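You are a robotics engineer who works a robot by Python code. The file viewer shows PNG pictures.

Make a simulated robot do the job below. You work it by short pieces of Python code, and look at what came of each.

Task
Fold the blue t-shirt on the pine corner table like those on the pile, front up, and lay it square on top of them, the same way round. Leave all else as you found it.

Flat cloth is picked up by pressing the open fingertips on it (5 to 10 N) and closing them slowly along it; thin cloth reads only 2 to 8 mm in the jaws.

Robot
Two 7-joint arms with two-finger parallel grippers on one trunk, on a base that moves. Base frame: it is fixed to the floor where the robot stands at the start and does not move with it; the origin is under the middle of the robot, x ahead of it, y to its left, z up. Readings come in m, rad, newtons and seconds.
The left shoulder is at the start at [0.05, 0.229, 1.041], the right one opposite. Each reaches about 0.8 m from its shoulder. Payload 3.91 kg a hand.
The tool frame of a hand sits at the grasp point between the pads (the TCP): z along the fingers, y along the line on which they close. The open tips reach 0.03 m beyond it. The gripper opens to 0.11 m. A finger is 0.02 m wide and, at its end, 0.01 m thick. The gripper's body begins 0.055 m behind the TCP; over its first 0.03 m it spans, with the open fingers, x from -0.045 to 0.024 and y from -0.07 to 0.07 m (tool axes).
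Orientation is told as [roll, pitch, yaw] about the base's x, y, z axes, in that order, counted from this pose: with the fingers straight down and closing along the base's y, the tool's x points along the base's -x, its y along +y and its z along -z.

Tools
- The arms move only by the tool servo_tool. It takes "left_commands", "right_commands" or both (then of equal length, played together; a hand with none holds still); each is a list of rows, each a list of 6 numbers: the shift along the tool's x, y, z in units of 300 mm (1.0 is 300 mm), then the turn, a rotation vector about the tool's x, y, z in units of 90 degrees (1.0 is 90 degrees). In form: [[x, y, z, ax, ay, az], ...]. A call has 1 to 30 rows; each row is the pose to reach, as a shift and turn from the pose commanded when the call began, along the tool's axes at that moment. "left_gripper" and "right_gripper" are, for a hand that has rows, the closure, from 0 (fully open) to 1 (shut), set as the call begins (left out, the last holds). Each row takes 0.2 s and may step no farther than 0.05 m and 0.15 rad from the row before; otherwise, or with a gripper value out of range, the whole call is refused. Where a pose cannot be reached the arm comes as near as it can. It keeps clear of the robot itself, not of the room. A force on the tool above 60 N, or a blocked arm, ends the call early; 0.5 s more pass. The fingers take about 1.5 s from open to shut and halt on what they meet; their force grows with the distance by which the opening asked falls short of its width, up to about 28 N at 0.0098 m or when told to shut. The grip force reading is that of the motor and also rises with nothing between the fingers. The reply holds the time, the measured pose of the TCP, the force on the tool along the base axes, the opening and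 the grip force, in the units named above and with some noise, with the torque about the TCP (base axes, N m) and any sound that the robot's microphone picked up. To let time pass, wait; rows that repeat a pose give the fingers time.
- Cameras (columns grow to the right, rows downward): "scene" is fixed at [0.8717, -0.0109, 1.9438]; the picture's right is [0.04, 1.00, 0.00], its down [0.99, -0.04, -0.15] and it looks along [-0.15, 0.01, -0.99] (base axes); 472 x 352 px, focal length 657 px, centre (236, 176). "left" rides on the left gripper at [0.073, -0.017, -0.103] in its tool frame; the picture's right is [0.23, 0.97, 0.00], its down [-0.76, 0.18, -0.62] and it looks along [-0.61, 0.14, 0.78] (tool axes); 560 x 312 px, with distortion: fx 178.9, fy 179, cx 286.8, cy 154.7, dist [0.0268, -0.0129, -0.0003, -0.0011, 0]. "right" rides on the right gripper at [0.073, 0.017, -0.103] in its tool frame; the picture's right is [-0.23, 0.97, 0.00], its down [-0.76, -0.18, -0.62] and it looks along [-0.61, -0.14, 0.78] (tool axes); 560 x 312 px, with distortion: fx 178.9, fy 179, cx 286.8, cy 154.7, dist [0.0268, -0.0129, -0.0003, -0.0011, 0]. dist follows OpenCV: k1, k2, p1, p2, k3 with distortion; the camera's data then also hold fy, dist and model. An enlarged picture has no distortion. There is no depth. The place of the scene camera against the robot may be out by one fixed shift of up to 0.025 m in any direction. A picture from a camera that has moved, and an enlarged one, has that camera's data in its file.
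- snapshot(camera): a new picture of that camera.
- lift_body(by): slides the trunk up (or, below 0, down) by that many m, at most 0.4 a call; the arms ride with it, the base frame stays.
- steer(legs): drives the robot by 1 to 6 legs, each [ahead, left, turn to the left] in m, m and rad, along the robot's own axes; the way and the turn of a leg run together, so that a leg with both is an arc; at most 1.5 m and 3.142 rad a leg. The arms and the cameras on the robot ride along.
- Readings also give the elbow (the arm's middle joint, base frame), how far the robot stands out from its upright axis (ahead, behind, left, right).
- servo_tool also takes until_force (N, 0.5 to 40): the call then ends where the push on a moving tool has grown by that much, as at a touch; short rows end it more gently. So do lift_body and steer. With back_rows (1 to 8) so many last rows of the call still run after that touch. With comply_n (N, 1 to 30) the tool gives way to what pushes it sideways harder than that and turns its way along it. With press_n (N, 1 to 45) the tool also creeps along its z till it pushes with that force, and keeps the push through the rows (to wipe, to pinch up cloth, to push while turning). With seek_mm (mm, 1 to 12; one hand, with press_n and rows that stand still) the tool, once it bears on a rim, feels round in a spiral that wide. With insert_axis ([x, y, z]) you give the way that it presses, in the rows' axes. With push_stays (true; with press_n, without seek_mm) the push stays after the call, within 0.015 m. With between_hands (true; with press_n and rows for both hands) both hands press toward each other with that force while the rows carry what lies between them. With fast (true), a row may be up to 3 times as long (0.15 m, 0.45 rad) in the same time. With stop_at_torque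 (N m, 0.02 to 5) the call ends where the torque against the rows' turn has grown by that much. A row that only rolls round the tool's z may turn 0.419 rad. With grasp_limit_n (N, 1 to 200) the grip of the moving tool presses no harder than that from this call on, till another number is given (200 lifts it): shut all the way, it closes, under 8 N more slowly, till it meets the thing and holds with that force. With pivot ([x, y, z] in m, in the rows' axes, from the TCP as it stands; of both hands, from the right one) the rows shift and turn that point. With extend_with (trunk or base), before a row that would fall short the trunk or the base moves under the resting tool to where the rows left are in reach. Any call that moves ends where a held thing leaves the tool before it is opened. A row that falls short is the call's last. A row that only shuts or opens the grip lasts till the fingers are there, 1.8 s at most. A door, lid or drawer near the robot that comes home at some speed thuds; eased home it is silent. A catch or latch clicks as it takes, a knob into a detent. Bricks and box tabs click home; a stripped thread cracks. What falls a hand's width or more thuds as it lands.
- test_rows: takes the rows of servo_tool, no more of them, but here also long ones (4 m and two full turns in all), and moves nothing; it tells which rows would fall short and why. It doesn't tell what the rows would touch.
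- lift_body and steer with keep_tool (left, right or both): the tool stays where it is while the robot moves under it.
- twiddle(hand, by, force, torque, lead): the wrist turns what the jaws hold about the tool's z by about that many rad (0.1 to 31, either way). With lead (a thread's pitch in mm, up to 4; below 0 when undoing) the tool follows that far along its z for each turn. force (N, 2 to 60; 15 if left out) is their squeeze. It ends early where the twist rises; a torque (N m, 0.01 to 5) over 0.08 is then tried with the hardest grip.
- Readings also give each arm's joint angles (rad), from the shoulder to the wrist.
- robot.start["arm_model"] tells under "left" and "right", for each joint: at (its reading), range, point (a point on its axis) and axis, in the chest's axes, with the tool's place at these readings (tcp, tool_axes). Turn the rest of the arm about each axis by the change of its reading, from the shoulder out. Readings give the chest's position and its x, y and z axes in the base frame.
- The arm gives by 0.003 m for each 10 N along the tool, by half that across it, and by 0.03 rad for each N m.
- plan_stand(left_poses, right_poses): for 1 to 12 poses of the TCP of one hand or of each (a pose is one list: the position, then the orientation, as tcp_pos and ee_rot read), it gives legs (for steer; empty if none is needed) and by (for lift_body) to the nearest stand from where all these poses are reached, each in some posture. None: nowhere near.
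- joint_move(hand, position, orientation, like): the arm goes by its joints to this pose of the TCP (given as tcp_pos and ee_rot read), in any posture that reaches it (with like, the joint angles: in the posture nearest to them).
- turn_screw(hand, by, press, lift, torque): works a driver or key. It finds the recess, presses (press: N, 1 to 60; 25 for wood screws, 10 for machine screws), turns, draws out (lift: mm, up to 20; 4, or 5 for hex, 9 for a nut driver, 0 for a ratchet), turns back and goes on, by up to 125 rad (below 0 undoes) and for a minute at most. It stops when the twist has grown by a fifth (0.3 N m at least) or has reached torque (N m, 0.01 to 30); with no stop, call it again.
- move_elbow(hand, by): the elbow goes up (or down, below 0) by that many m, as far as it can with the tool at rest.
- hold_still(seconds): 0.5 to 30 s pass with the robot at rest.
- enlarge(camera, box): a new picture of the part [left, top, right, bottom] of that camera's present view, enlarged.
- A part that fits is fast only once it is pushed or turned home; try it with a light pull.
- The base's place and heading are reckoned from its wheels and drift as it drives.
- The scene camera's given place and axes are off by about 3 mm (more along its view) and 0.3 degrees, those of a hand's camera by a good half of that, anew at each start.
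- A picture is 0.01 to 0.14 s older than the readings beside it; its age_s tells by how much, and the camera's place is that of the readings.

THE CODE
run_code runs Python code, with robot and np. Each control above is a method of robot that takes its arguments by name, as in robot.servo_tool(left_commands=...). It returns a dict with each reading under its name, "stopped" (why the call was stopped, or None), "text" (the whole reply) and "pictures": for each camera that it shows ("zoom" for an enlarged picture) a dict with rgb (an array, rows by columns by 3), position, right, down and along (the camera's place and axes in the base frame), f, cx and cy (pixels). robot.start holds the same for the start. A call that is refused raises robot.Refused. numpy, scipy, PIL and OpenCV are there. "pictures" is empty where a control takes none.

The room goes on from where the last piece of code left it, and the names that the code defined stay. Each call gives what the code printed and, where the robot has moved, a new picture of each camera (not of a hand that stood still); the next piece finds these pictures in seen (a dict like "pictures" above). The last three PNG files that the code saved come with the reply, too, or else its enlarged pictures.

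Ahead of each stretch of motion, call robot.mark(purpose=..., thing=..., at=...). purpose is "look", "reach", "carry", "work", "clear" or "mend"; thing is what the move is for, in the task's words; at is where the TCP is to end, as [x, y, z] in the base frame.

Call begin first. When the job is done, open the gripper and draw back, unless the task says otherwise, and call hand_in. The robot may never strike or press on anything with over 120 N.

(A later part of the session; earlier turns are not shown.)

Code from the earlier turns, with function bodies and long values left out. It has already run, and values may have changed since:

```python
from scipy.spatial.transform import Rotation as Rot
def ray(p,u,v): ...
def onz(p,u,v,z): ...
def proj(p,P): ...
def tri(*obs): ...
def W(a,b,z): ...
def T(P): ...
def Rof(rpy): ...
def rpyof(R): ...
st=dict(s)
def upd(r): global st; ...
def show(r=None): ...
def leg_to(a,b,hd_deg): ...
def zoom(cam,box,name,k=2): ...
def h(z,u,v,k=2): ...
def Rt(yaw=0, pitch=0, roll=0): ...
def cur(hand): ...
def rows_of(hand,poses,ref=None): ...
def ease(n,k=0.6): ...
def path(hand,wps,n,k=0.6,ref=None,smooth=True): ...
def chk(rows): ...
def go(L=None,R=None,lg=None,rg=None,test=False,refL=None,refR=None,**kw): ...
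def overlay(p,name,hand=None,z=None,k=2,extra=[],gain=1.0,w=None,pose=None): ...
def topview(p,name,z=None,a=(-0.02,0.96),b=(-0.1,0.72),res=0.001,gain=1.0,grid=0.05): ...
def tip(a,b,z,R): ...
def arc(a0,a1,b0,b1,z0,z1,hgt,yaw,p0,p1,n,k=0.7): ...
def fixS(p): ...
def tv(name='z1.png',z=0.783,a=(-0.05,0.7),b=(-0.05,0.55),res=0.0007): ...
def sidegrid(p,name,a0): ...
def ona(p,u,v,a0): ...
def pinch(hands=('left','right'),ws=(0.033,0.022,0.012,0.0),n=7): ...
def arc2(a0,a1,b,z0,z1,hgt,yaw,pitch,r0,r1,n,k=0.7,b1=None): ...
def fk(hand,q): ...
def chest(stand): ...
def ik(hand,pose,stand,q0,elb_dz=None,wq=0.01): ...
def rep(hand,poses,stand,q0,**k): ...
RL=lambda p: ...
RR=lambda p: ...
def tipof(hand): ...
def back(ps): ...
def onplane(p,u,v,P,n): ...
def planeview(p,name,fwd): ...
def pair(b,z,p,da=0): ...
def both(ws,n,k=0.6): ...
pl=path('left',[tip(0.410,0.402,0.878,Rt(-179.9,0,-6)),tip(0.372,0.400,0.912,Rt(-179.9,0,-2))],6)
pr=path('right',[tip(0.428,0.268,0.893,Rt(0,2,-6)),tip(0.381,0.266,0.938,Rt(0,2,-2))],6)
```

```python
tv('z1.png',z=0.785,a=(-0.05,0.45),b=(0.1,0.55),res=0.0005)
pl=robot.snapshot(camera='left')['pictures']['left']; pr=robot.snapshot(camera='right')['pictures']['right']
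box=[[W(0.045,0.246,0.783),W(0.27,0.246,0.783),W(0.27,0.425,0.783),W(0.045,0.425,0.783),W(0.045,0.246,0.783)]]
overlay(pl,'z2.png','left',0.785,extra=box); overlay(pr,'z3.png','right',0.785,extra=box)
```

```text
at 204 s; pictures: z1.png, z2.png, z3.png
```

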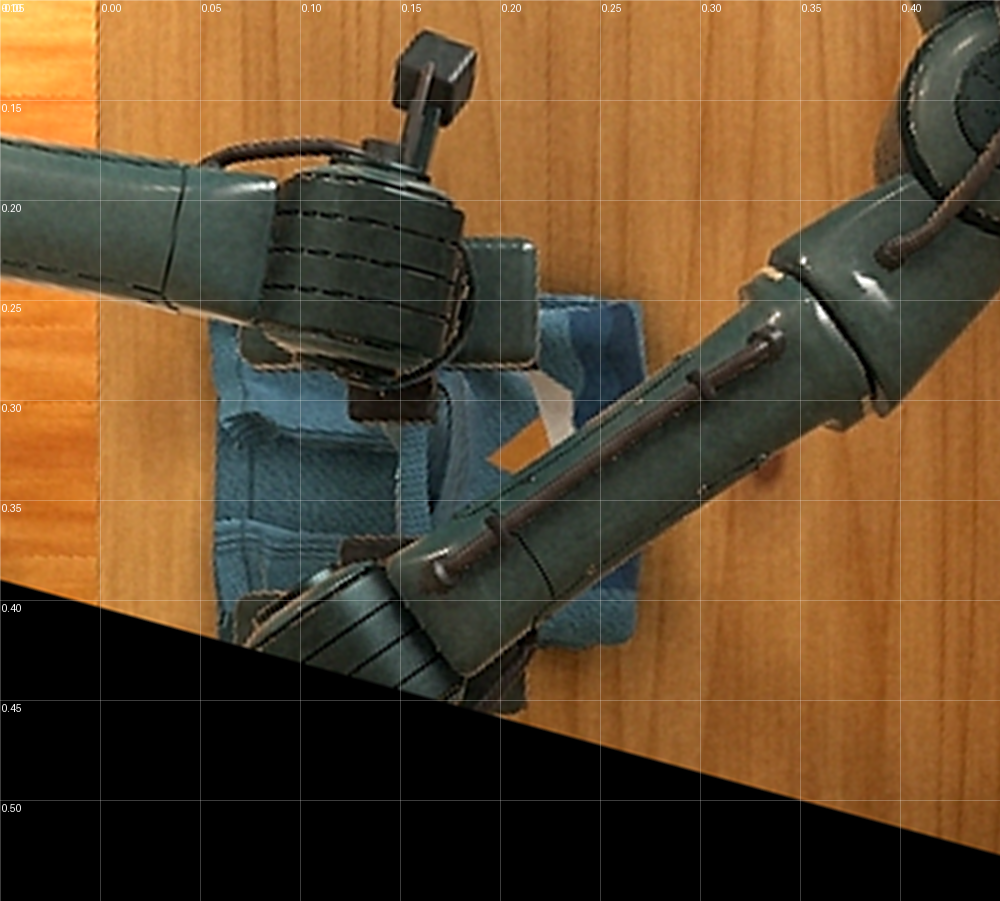

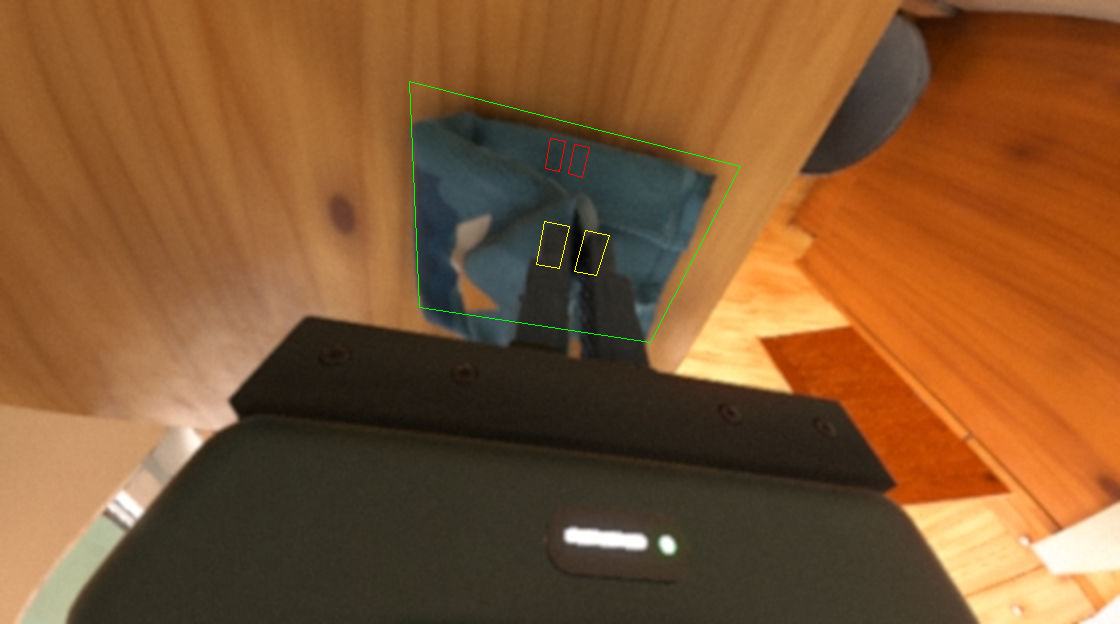

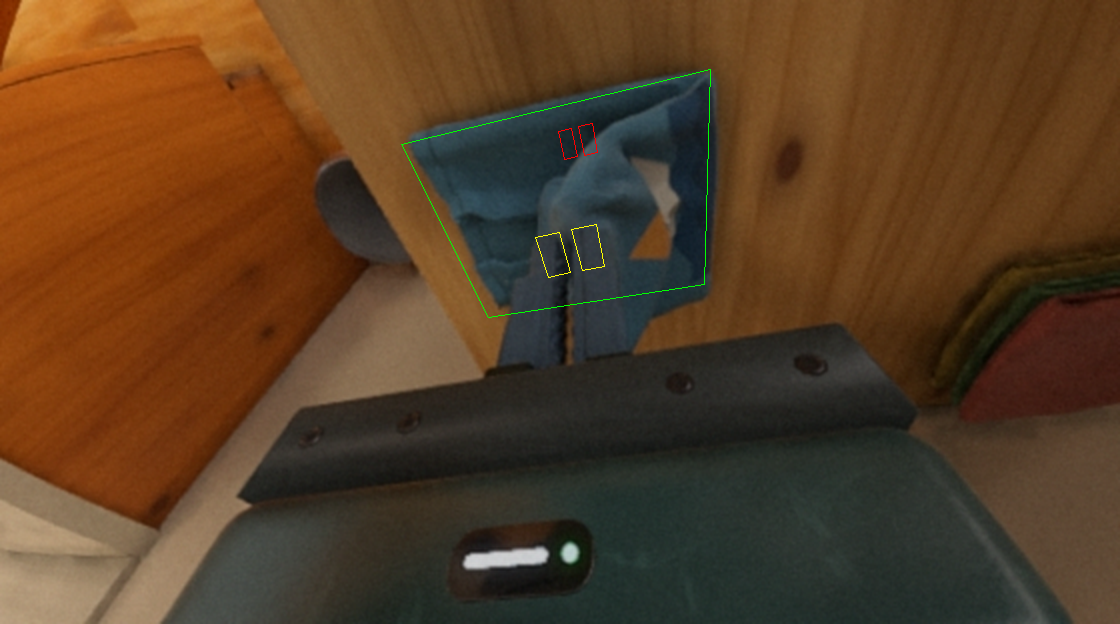

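```python
print(np.degrees(Rot.from_matrix(cur('left')[1]@Rt(-179.9,0,0).T).as_rotvec()), np.degrees(Rot.from_matrix(cur('right')[1]@Rt(0,0,0).T).as_rotvec()))
Lw=[tip(0.130,0.400,0.868,Rt(-179.9,0,5)),tip(0.106,0.397,0.826,Rt(-179.9,0,8))]
Rw=[tip(0.124,0.267,0.882,Rt(0,2,8)),tip(0.090,0.264,0.830,Rt(0,2,14))]
L=path('left',Lw,8); R_=path('right',Rw,8)
t_=go(L,R_,test=True)
stand=(0.152,-0.143,0,st['chest position'][2])
rep('left',Lw+[tip(0.10,0.396,0.805,Rt(-179.9,0,9)),tip(0.05,0.396,0.80,Rt(-179.9,0,-9))],stand,st['left_joint angles'])
rep('right',Rw+[tip(0.083,0.262,0.81,Rt(0,2,16)),tip(0.033,0.262,0.80,Rt(0,2,0))],stand,st['right_joint angles'])
```

```text
[-1.8668 -0.3213  0.0712] [-1.6194 -2.3335  0.7877]
[(0.0179, 0.036), (0.0237, 0.053)]
every row is in reach
l [0.127 0.4   0.898] err 0.0 0.0 q [ 1.67 -0.05 -1.6   0.92  1.62 -1.68 -2.17] elb [0.347 0.214 1.075] wr [0.111 0.4   1.087]
l [0.102 0.397 0.856] err 0.0 0.0 q [ 1.6  -0.17 -1.65  0.8   1.57 -1.65 -2.18] elb [0.31  0.209 1.054] wr [0.075 0.397 1.044]
l [0.095 0.396 0.835] err 0.0 0.0 q [ 1.57 -0.21 -1.68  0.75  1.55 -1.63 -2.19] elb [0.298 0.206 1.043] wr [0.066 0.396 1.022]
l [0.055 0.396 0.83 ] err 0.0 0.0 q [ 1.51 -0.13 -1.56  0.85  1.6  -1.42 -2.17] elb [0.321 0.211 1.026] wr [0.084 0.396 1.017]
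r [0.12  0.266 0.912] err 0.0 0.0 q [ 1.81  0.46 -1.67  1.87 -1.37  1.38 -1.75] elb [-0.198  0.186  1.111] wr [0.093 0.259 1.1  ]
r [0.083 0.263 0.859] err 0.0 0.0 q [ 1.69  0.65 -1.72  1.98 -1.49  1.22 -1.82] elb [-0.248  0.165  1.074] wr [0.037 0.256 1.043]
r [0.075 0.261 0.839] err 0.0 0.0 q [ 1.65  0.69 -1.74  2.01 -1.53  1.16 -1.84] elb [-0.26   0.158  1.061] wr [0.022 0.254 1.021]
r [0.033 0.261 0.83 ] err 0.0 0.0 q [ 1.72  0.64 -1.83  1.99 -1.56  1.36 -1.81] elb [-0.248  0.164  1.08 ] wr [0.033 0.254 1.02 ]
at 204 s; pictures: scene
```

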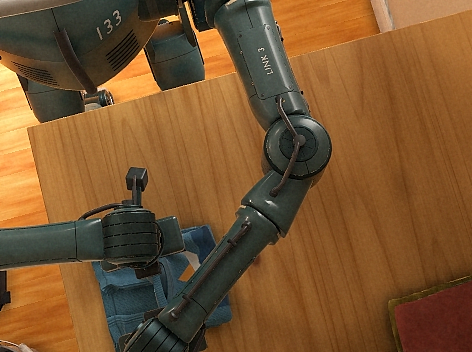

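```python
robot.mark(purpose='work',thing='blue t-shirt (fold collar half over the hem)',at=[float(x) for x in Rw[-1][0]])
r=go(L,R_); show()
print(tipof('left'),tipof('right'))
tv('z1.png',z=0.79,a=(-0.05,0.45),b=(0.1,0.55),res=0.0005)
pl=robot.snapshot(camera='left')['pictures']['left']; pr=robot.snapshot(camera='right')['pictures']['right']
overlay(pl,'z2.png','left',0.785,extra=box,gain=1.2); overlay(pr,'z3.png','right',0.785,extra=box,gain=1.2)
```

```text
t=205.6 stopped=None
left: T=[0.102  0.3966 0.8557] rot=[-0.14, 0.003, -2.909] F=[-0.6, 0.2, -0.5] w=0.0067 g=4.1 q=[1.593, -0.161, -1.628, 0.817, 1.546, -1.656, -2.164] elb=[0.3126 0.2114 1.0508]
right: T=[0.083  0.2628 0.859 ] rot=[0.243, -0.039, 0.218] F=[-0.3, -0.8, -0.2] w=0.0052 g=3.3 q=[1.679, 0.653, -1.703, 1.995, -1.501, 1.23, -1.805] elb=[-0.2487  0.1659  1.0711]
base [ 0.1519 -0.1434] hd=0.0 chest z=1.0456 out=[0.64, 0.3, 0.3, 0.46]
[0.1061 0.3967 0.826 ] [0.0902 0.264  0.8299]
at 206 s; pictures: scene, right, left, z1.png, z2.png, z3.png
```

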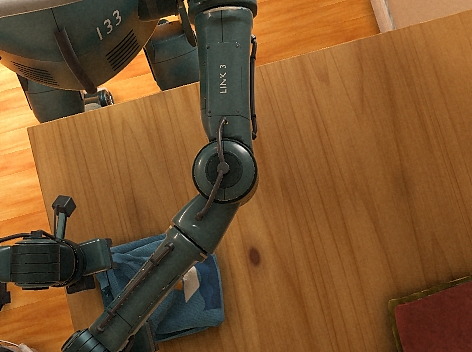

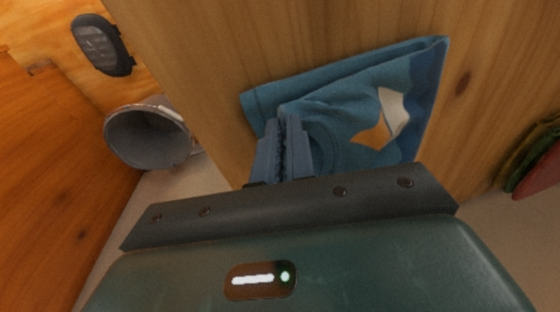

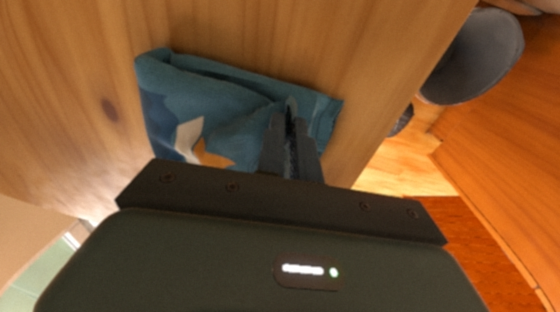

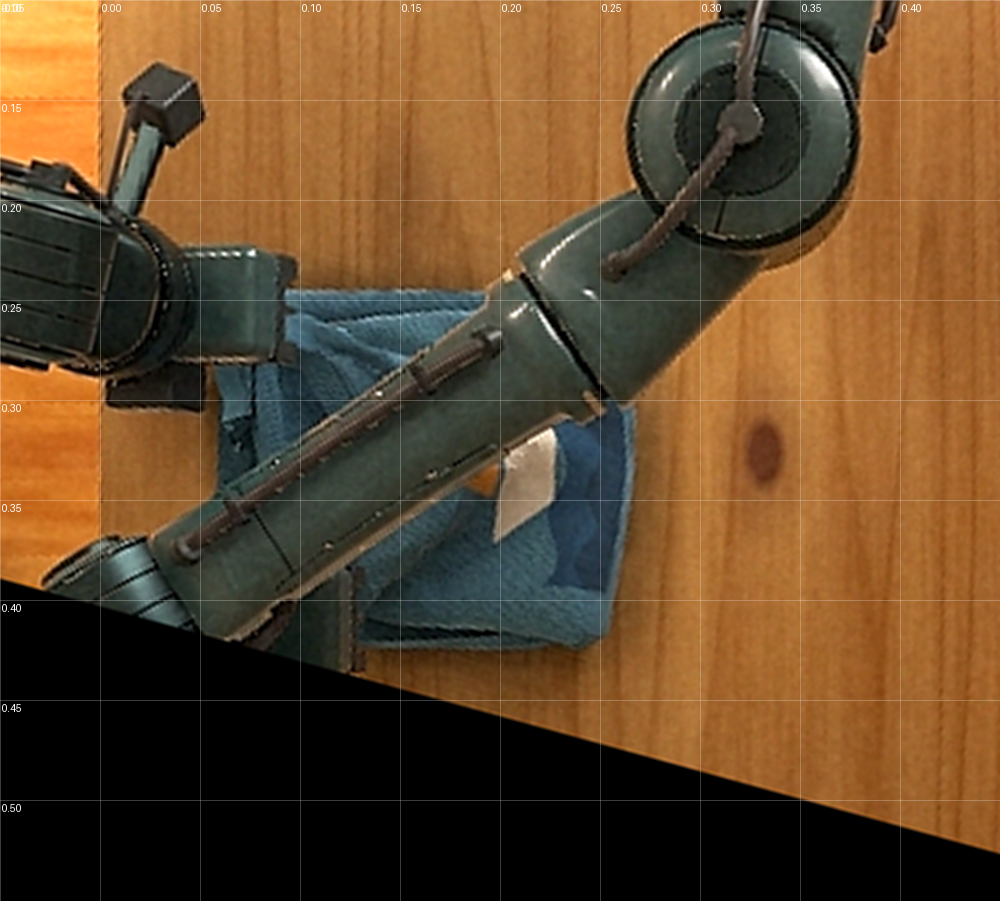

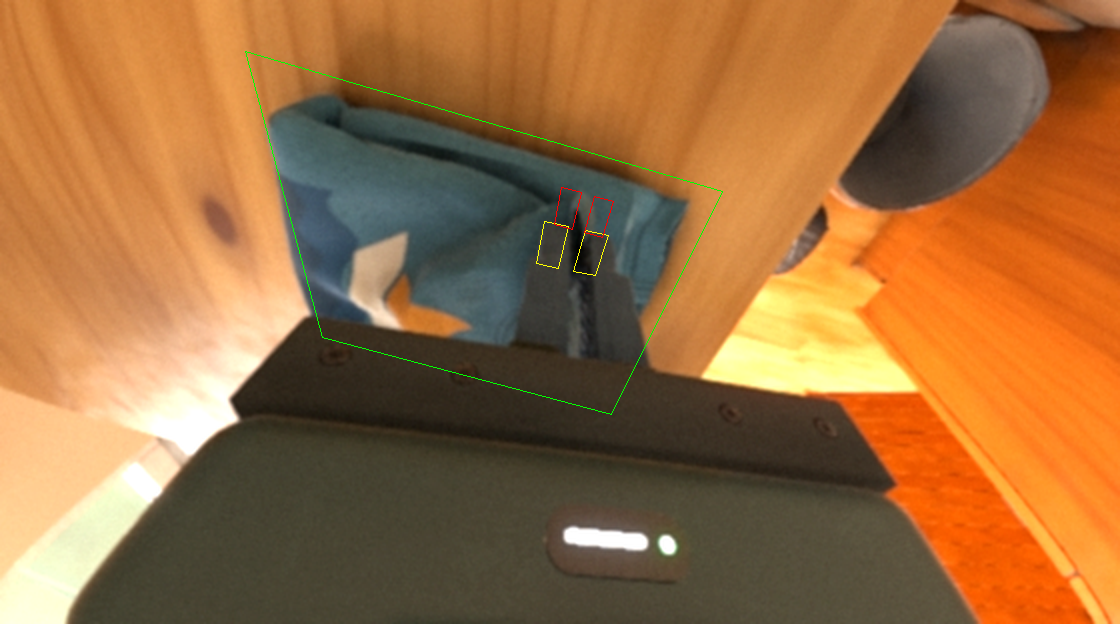

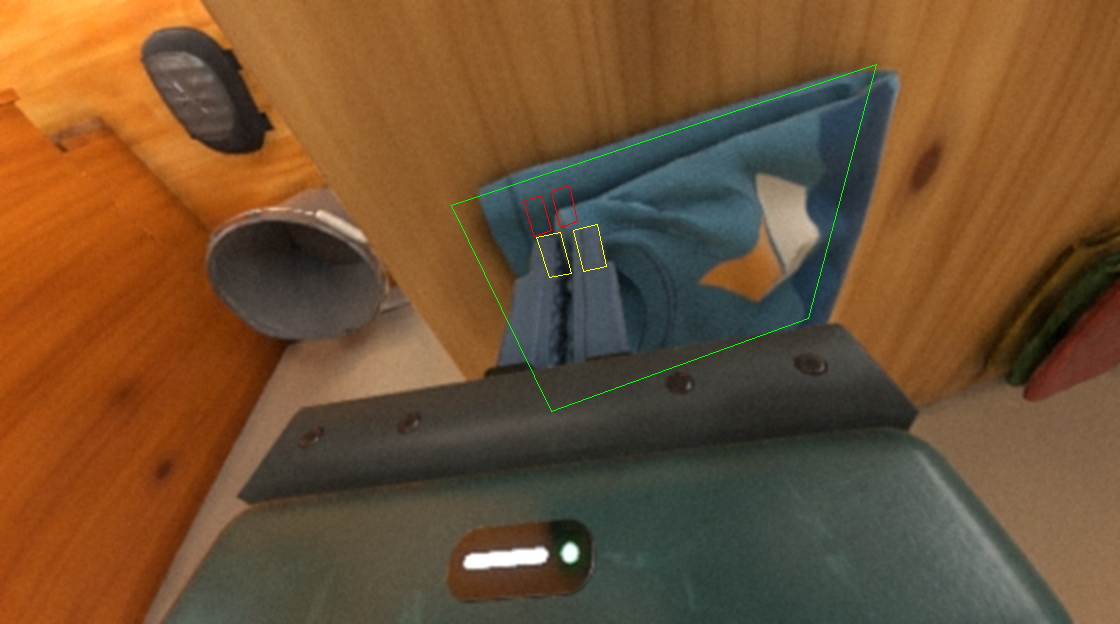

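```python
Z1=zoom('left',[120,30,360,190],'z1.png'); Z2=zoom('right',[220,20,460,190],'z2.png')
```

```text
at 206 s; pictures: z1.png, z2.png
```

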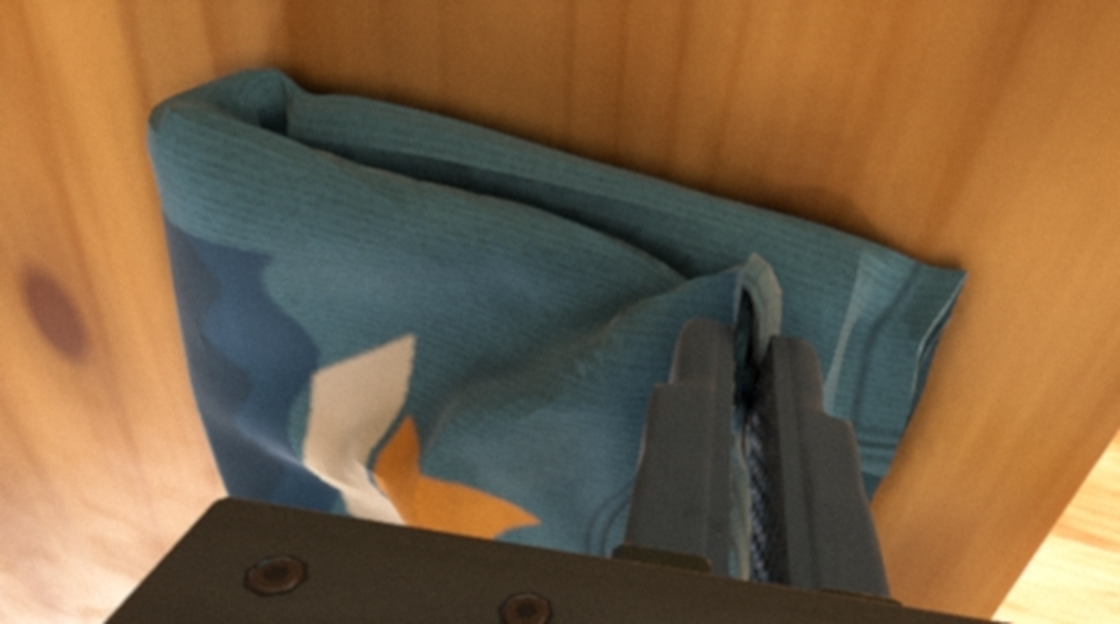

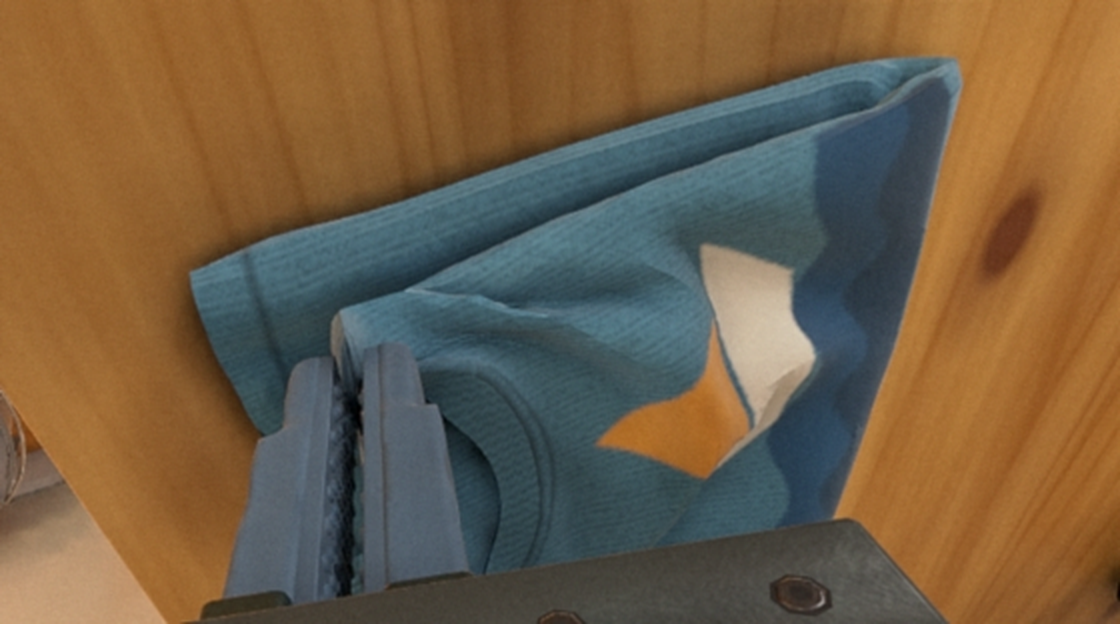

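```python
Lw=[tip(0.101,0.400,0.803,Rt(-179.9,0,9))]
Rw=[tip(0.082,0.260,0.807,Rt(0,2,16))]
L=path('left',Lw,4); R_=path('right',Rw,4)
r=go(L,R_); show()
robot.mark(purpose='work',thing='blue t-shirt (release shoulders and smooth them flat)',at=[float(x) for x in Rw[-1][0]])
r=go([Lw[0]]*2,[Rw[0]]*2,lg=0.022,rg=0.022); show()
print(tipof('left'),tipof('right'))
Z1=zoom('left',[120,30,360,190],'z1.png'); Z2=zoom('right',[220,20,460,190],'z2.png')
```

```text
t=206.8 stopped=None
left: T=[0.0955 0.4001 0.8323] rot=[-0.159, -0.002, -2.911] F=[-1.1, 0.1, -0.7] w=0.0067 g=4.8 q=[1.545, -0.22, -1.653, 0.716, 1.518, -1.63, -2.204] elb=[0.2943 0.2071 1.04  ]
right: T=[0.0737 0.2595 0.8364] rot=[0.282, -0.031, 0.217] F=[0.8, -0.3, 0.0] w=0.0052 g=3.1 q=[1.623, 0.702, -1.737, 2.018, -1.548, 1.154, -1.834] elb=[-0.261   0.1581  1.0599]
base [ 0.1518 -0.1434] hd=0.0 chest z=1.0498 out=[0.64, 0.3, 0.3, 0.48]
t=207.4 stopped=None
left: T=[0.0969 0.4003 0.8327] rot=[-0.159, -0.002, -2.911] F=[-0.3, 0.1, -0.7] w=0.0215 g=0.0 q=[1.545, -0.216, -1.653, 0.719, 1.518, -1.63, -2.204] elb=[0.2951 0.2073 1.0401]
right: T=[0.0731 0.2582 0.836 ] rot=[0.282, -0.031, 0.217] F=[-0.7, -0.7, -0.1] w=0.0222 g=0.1 q=[1.623, 0.705, -1.737, 2.023, -1.552, 1.154, -1.831] elb=[-0.2619  0.1576  1.06  ]
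base [ 0.1519 -0.1434] hd=0.0 chest z=1.0498 out=[0.64, 0.3, 0.3, 0.48]
[0.1016 0.4002 0.8031] [0.0814 0.2592 0.8072]
at 208 s; pictures: scene, right, left, z1.png, z2.png
```

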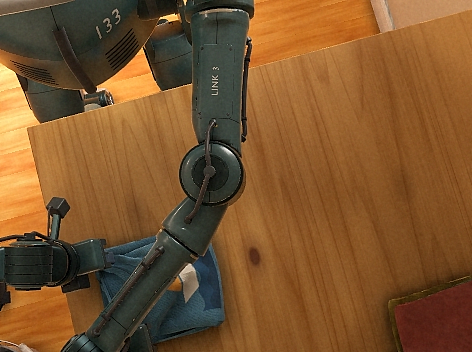

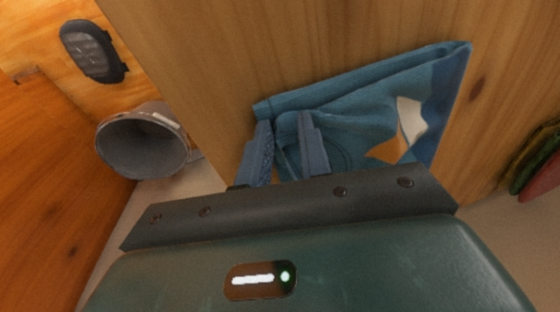

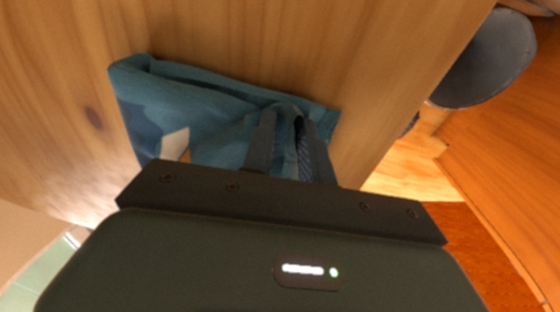

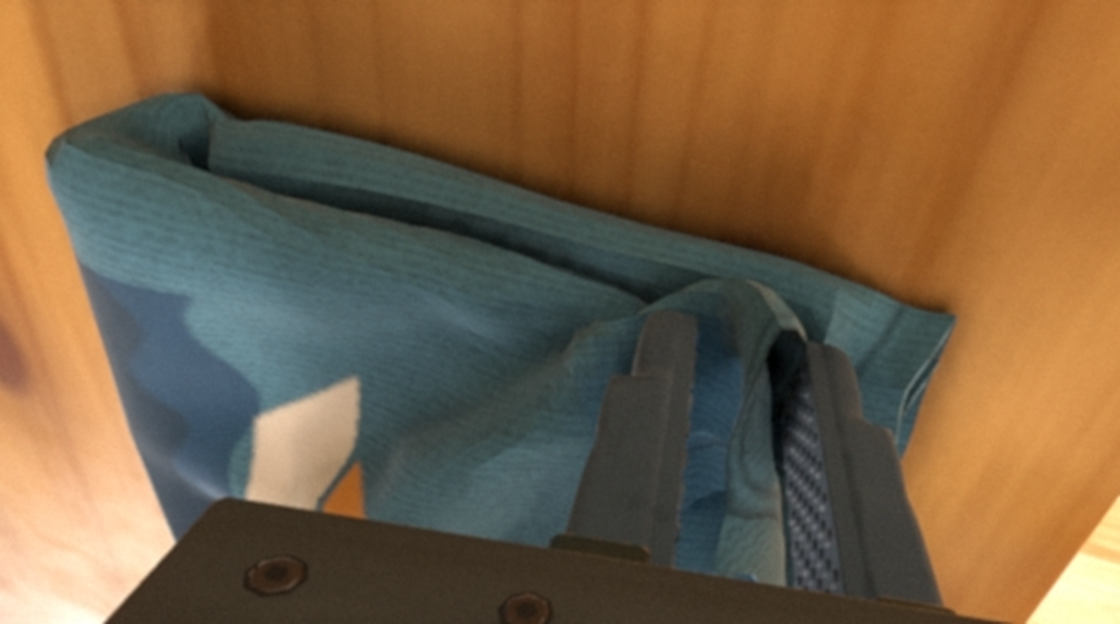

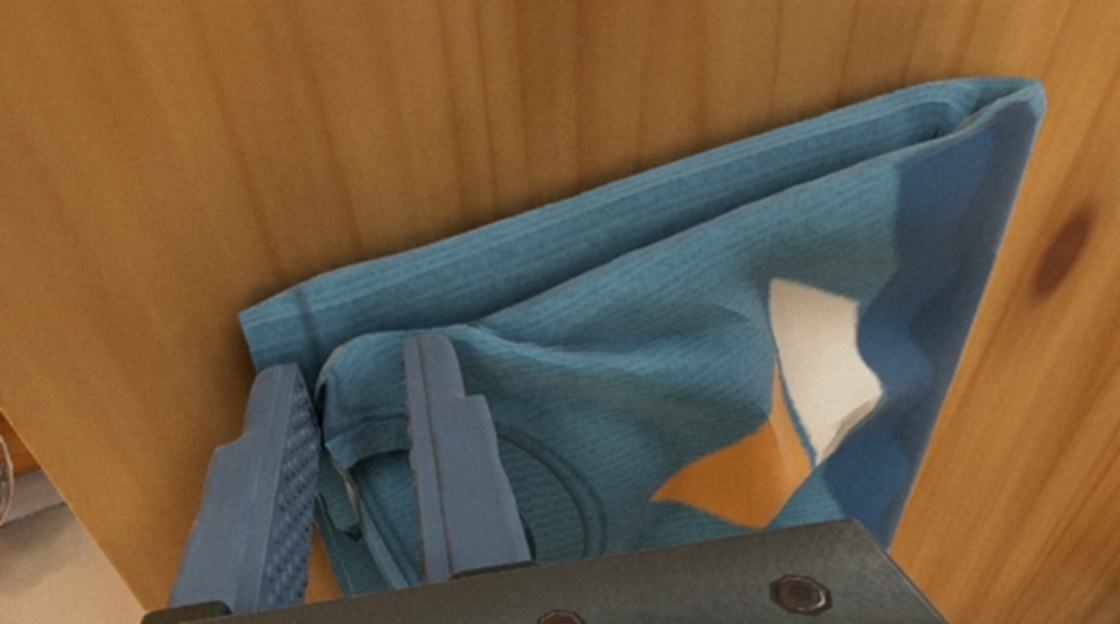

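```python
Lw=[tip(0.075,0.401,0.799,Rt(-179.9,0,0)),tip(0.048,0.402,0.799,Rt(-179.9,0,-7)),tip(0.036,0.402,0.83,Rt(-179.9,0,-10)),tip(0.05,0.40,0.875,Rt(-179.9,0,-8))]
Rw=[tip(0.056,0.258,0.802,Rt(0,2,7)),tip(0.030,0.257,0.802,Rt(0,2,0)),tip(0.018,0.255,0.833,Rt(0,2,0)),tip(0.02,0.25,0.88,Rt(0,2,0))]
L=path('left',Lw,14,0.4); R_=path('right',Rw,14,0.4)
t_=go(L,R_,test=True)
if 'every row' in t_['text']:
    r=go(L,R_); show()
    print(tipof('left'),tipof('right'))
    tv('z1.png',z=0.79,a=(-0.05,0.45),b=(0.1,0.55),res=0.0005)
    Z1=zoom('left',[120,30,400,200],'z2.png'); Z2=zoom('right',[200,20,480,200],'z3.png')
```

```text
[(0.0173, 0.045), (0.0174, 0.046)]
every row is in reach
t=211.1 stopped=None
left: T=[0.0544 0.3995 0.9048] rot=[0.147, 0.004, -2.915] F=[-0.5, 0.1, -0.4] w=0.0215 g=0.0 q=[1.616, -0.15, -1.473, 0.812, 1.621, -1.545, -2.178] elb=[0.3156 0.2119 1.065 ]
right: T=[0.0204 0.2494 0.9105] rot=[0.0, -0.038, 0.236] F=[0.4, -0.6, -0.3] w=0.0222 g=0.0 q=[1.857, 0.714, -1.724, 2.051, -1.4, 1.496, -1.833] elb=[-0.2645  0.147   1.116 ]
base [ 0.1519 -0.1434] hd=0.0 chest z=1.0493 out=[0.64, 0.3, 0.3, 0.48]
[0.05   0.3996 0.8751] [0.0204 0.2506 0.8805]
at 211 s; pictures: scene, right, left, z1.png, z2.png, z3.png
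```

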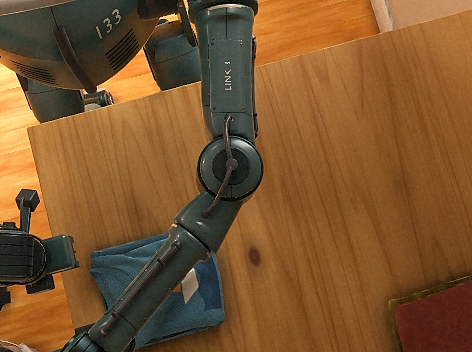

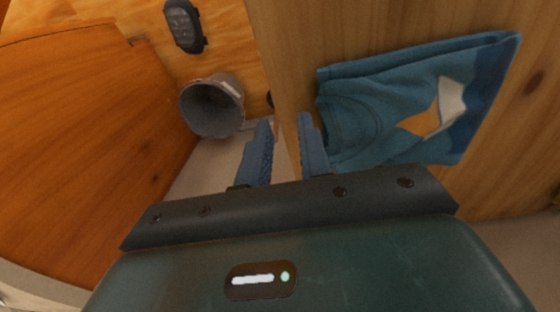

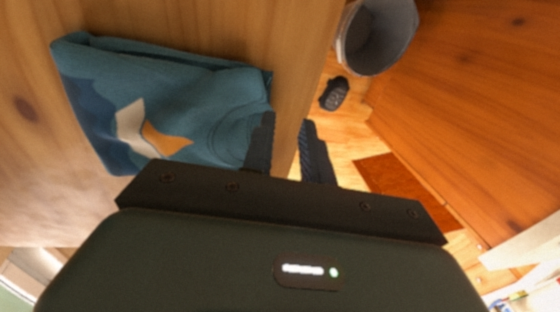

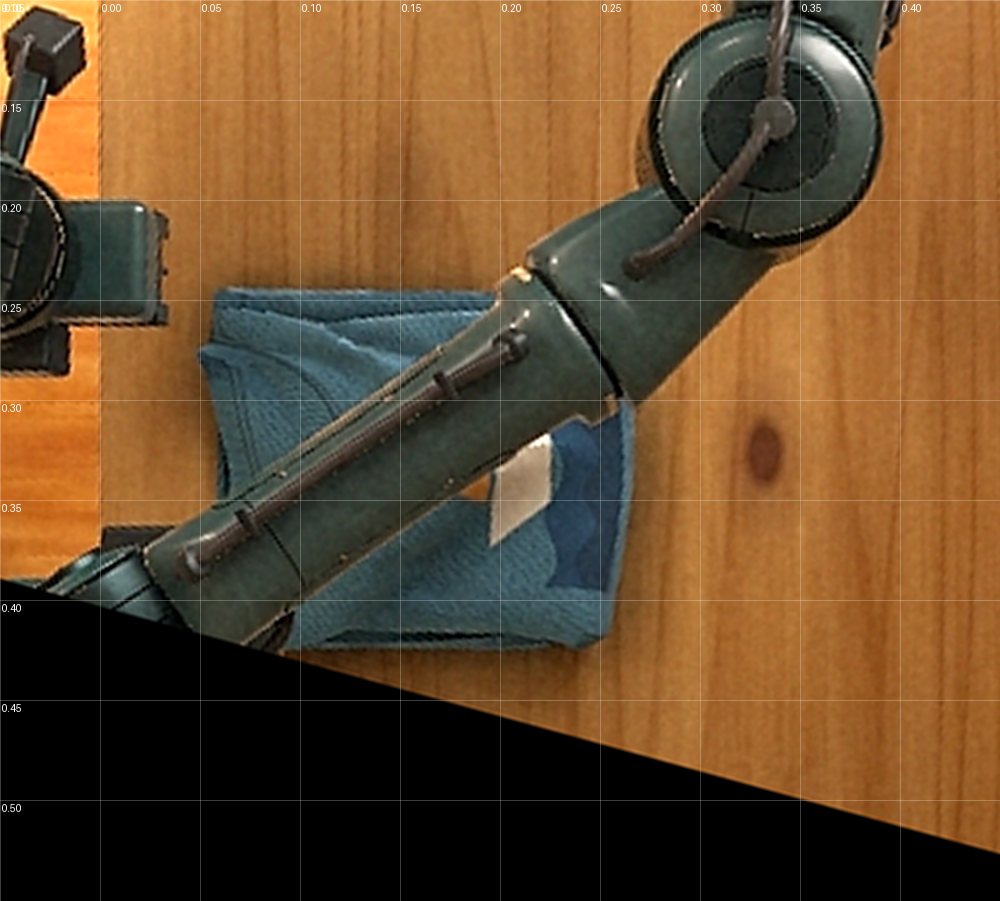

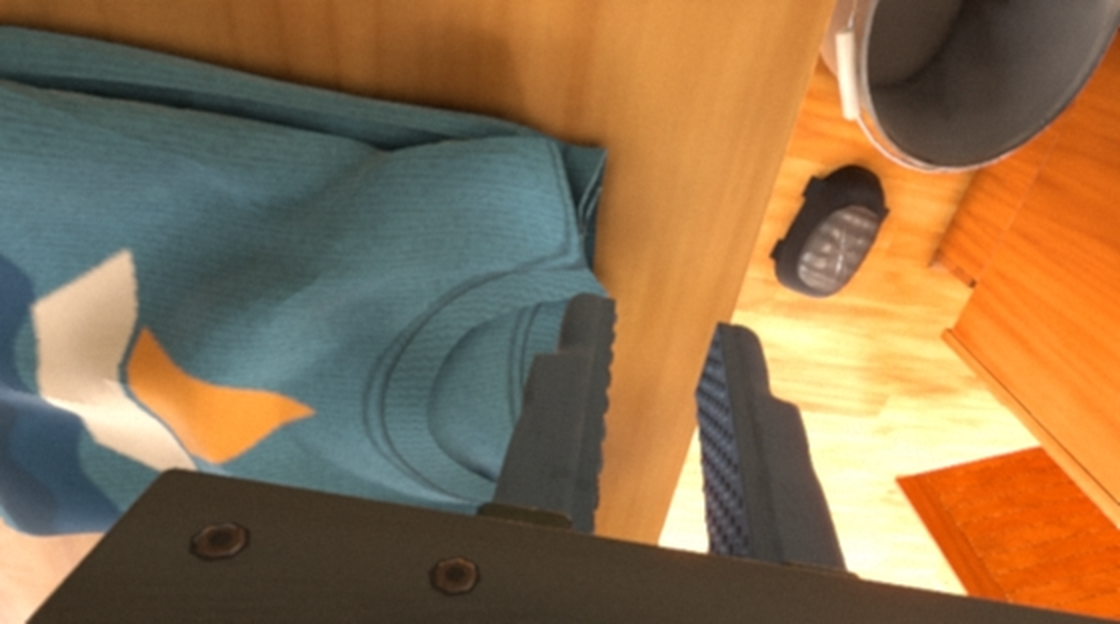

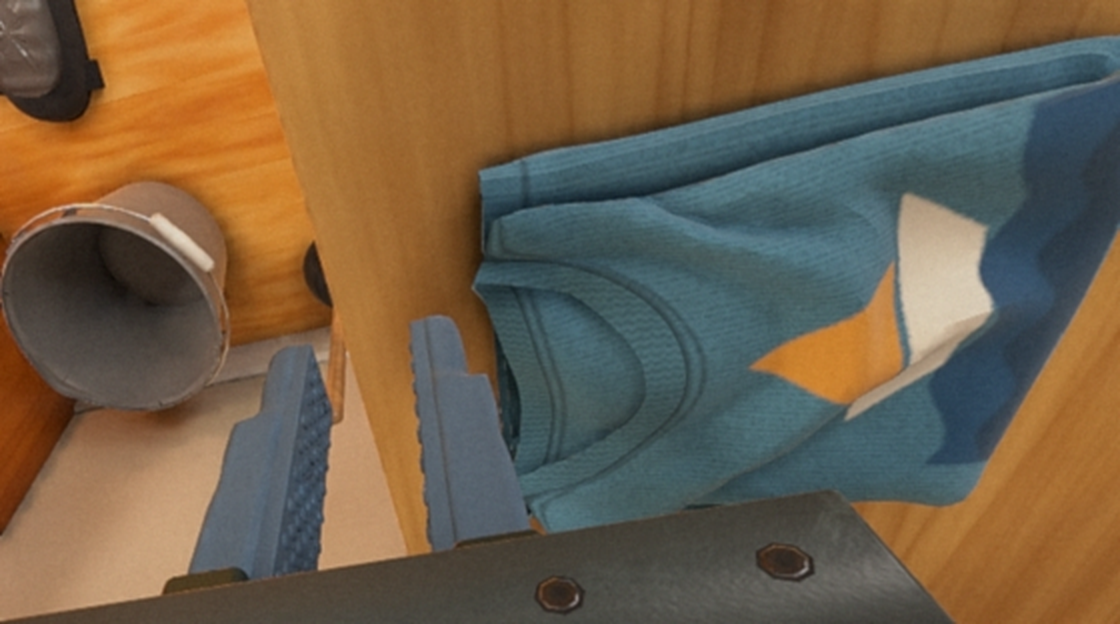

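```python
for nm,l,r_ in [('orange tip',(313,412),(750,368)),('white far',(130,250),(846,418)),('orange far',(146,327),(845,403)),('ridge',(45,397),(992,310)),('neck',(430,412),(645,375)),('far collar',(583,266),(528,500))]:
    X,e=tri(h(Z1,*l),h(Z2,*r_)); print(nm,T(X).round(3),e)
stand=(0.152,-0.143,0,st['chest position'][2])
for y0,y1 in [(-180,0),(-90,90),(-135,45),(-225,-45)]:
    print(y0,y1)
    rep('left',[tip(0.16+(0.642-0.16)*t,0.335,0.79,Rt(y0+(y1-y0)*t)) for t in np.linspace(0,1,5)],stand,np.array(st['left_joint angles'])+np.r_[0,0,0,0,0,0,np.radians(y0+180)])
```

```text
orange tip [0.144 0.323 0.813] [0.0036, 0.0036]
white far [0.193 0.366 0.801] [0.0044, 0.0044]
orange far [0.185 0.348 0.812] [0.0017, 0.0017]
ridge [0.222 0.317 0.812] [0.0044, 0.0044]
neck [0.108 0.322 0.806] [0.0042, 0.0042]
far collar [0.062 0.384 0.802] [0.003, 0.003]
-180 0
l [0.16  0.335 0.82 ] err 0.0 0.0 q [ 1.51  0.24 -1.61  1.45  1.52 -1.51 -1.92] elb [0.434 0.212 1.029] wr [0.16  0.335 1.01 ]
l [0.28  0.335 0.82 ] err 0.0 0.0 q [ 1.5   0.58 -1.6   1.66  1.51 -1.51 -1.28] elb [0.535 0.176 1.03 ] wr [0.28  0.335 1.01 ]
l [0.401 0.335 0.82 ] err 0.0 0.0 q [ 1.49  0.88 -1.59  1.71  1.51 -1.5  -0.74] elb [0.608 0.118 1.032] wr [0.401 0.335 1.01 ]
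l [0.522 0.335 0.82 ] err 0.0 0.0 q [ 1.48  1.1  -1.58  1.61  1.53 -1.49 -0.28] elb [0.649 0.064 1.036] wr [0.522 0.335 1.01 ]
l [0.642 0.335 0.82 ] err 0.0 0.0 q [ 1.48  1.2  -1.57  1.34  1.56 -1.48  0.14] elb [0.663 0.036 1.037] wr [0.642 0.335 1.01 ]
-90 90
l [0.16  0.335 0.82 ] err 0.0 0.0 q [ 1.51  0.24 -1.61  1.45  1.52 -1.51 -0.35] elb [0.434 0.212 1.029] wr [0.16  0.335 1.01 ]
l [0.28  0.335 0.82 ] err 0.0 0.0 q [ 1.5   0.58 -1.6   1.66  1.51 -1.51  0.29] elb [0.535 0.176 1.03 ] wr [0.281 0.335 1.01 ]
l [0.401 0.335 0.82 ] err 0.0 0.0 q [ 1.49  0.88 -1.59  1.71  1.51 -1.5   0.83] elb [0.608 0.118 1.032] wr [0.401 0.335 1.01 ]
l [0.522 0.335 0.82 ] err 0.0 0.0 q [ 1.48  1.1  -1.58  1.61  1.53 -1.49  1.29] elb [0.649 0.064 1.036] wr [0.521 0.335 1.01 ]
l [0.642 0.335 0.82 ] err 0.0 0.0 q [ 1.48  1.2  -1.57  1.34  1.56 -1.48  1.71] elb [0.663 0.036 1.037] wr [0.642 0.335 1.01 ]
-135 45
l [0.16  0.335 0.82 ] err 0.0 0.0 q [ 1.51  0.24 -1.61  1.45  1.52 -1.51 -1.14] elb [0.434 0.212 1.029] wr [0.16  0.335 1.01 ]
l [0.28  0.335 0.82 ] err 0.0 0.0 q [ 1.5   0.58 -1.6   1.66  1.51 -1.51 -0.49] elb [0.535 0.176 1.03 ] wr [0.28  0.335 1.01 ]
l [0.401 0.335 0.82 ] err 0.0 0.0 q [ 1.49  0.88 -1.59  1.71  1.51 -1.5   0.04] elb [0.608 0.118 1.032] wr [0.401 0.335 1.01 ]
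l [0.522 0.335 0.82 ] err 0.0 0.0 q [ 1.48  1.1  -1.58  1.61  1.53 -1.49  0.51] elb [0.649 0.064 1.036] wr [0.522 0.335 1.01 ]
l [0.642 0.335 0.82 ] err 0.0 0.0 q [ 1.48  1.2  -1.57  1.34  1.56 -1.48  0.92] elb [0.663 0.036 1.037] wr [0.642 0.335 1.01 ]
-225 -45
l [0.16  0.335 0.82 ] err 0.0 0.0 q [ 1.51  0.24 -1.61  1.45  1.52 -1.51 -2.71] elb [0.434 0.212 1.029] wr [0.16  0.335 1.01 ]
l [0.28  0.335 0.82 ] err 0.0 0.0 q [ 1.5   0.58 -1.6   1.66  1.51 -1.51 -2.06] elb [0.535 0.176 1.03 ] wr [0.28  0.335 1.01 ]
l [0.401 0.335 0.82 ] err 0.0 0.0 q [ 1.49  0.88 -1.59  1.71  1.51 -1.5  -1.53] elb [0.608 0.118 1.032] wr [0.401 0.335 1.01 ]
l [0.522 0.335 0.82 ] err 0.0 0.0 q [ 1.48  1.1  -1.58  1.61  1.53 -1.49 -1.07] elb [0.649 0.064 1.036] wr [0.522 0.335 1.01 ]
l [0.642 0.335 0.82 ] err 0.0 0.0 q [ 1.48  1.2  -1.57  1.34  1.56 -1.48 -0.65] elb [0.663 0.036 1.037] wr [0.642 0.335 1.01 ]
at 211 s; pictures: none, as the robot has not moved
```

```python
Lw=[tip(0.11,0.365,0.872,Rt(-130,0,-3)),tip(0.158,0.336,0.835,Rt(-90,0,0))]
L=path('left',Lw,14,0.4)
t_=go(L,None,test=True)
if 'every row' in t_['text']:
    robot.mark(purpose='reach',thing='blue t-shirt (press it to turn it round)',at=[float(x) for x in tip(0.158,0.336,0.79,Rt(-90))[0]])
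    r=go(L,None,lg=0.10); show(); print(r.get('left_contact_torque'), [k for k in r if 'torque' in k])
    pl=robot.snapshot(camera='left')['pictures']['left']
    overlay(pl,'z2.png','left',0.795,gain=1.1)
    tv('z1.png',z=0.79,a=(-0.05,0.45),b=(0.1,0.55),res=0.0005)
    Z2=zoom('right',[280,10,540,190],'z3.png')
```

```text
[(0.0117, 0.138)]
every row is in reach
t=214.3 stopped=None
left: T=[0.1578 0.3359 0.8656] rot=[-0.002, 0.002, -1.342] F=[-0.1, 0.1, -0.5] w=0.0999 g=0.0 q=[1.587, 0.229, -1.576, 1.452, 1.588, -1.573, -0.349] elb=[0.4332 0.2147 1.055 ]
right: T=[0.0204 0.2495 0.9102] rot=[0.0, -0.038, 0.236] F=[0.2, -0.3, 0.2] w=0.0222 g=0.0 q=[1.854, 0.714, -1.726, 2.051, -1.405, 1.492, -1.831] elb=[-0.2648  0.1467  1.1171]
base [ 0.1519 -0.1434] hd=0.0 chest z=1.0508 out=[0.54, 0.3, 0.34, 0.48]
None []
at 214 s; pictures: scene, left, z2.png, z1.png, z3.png
```

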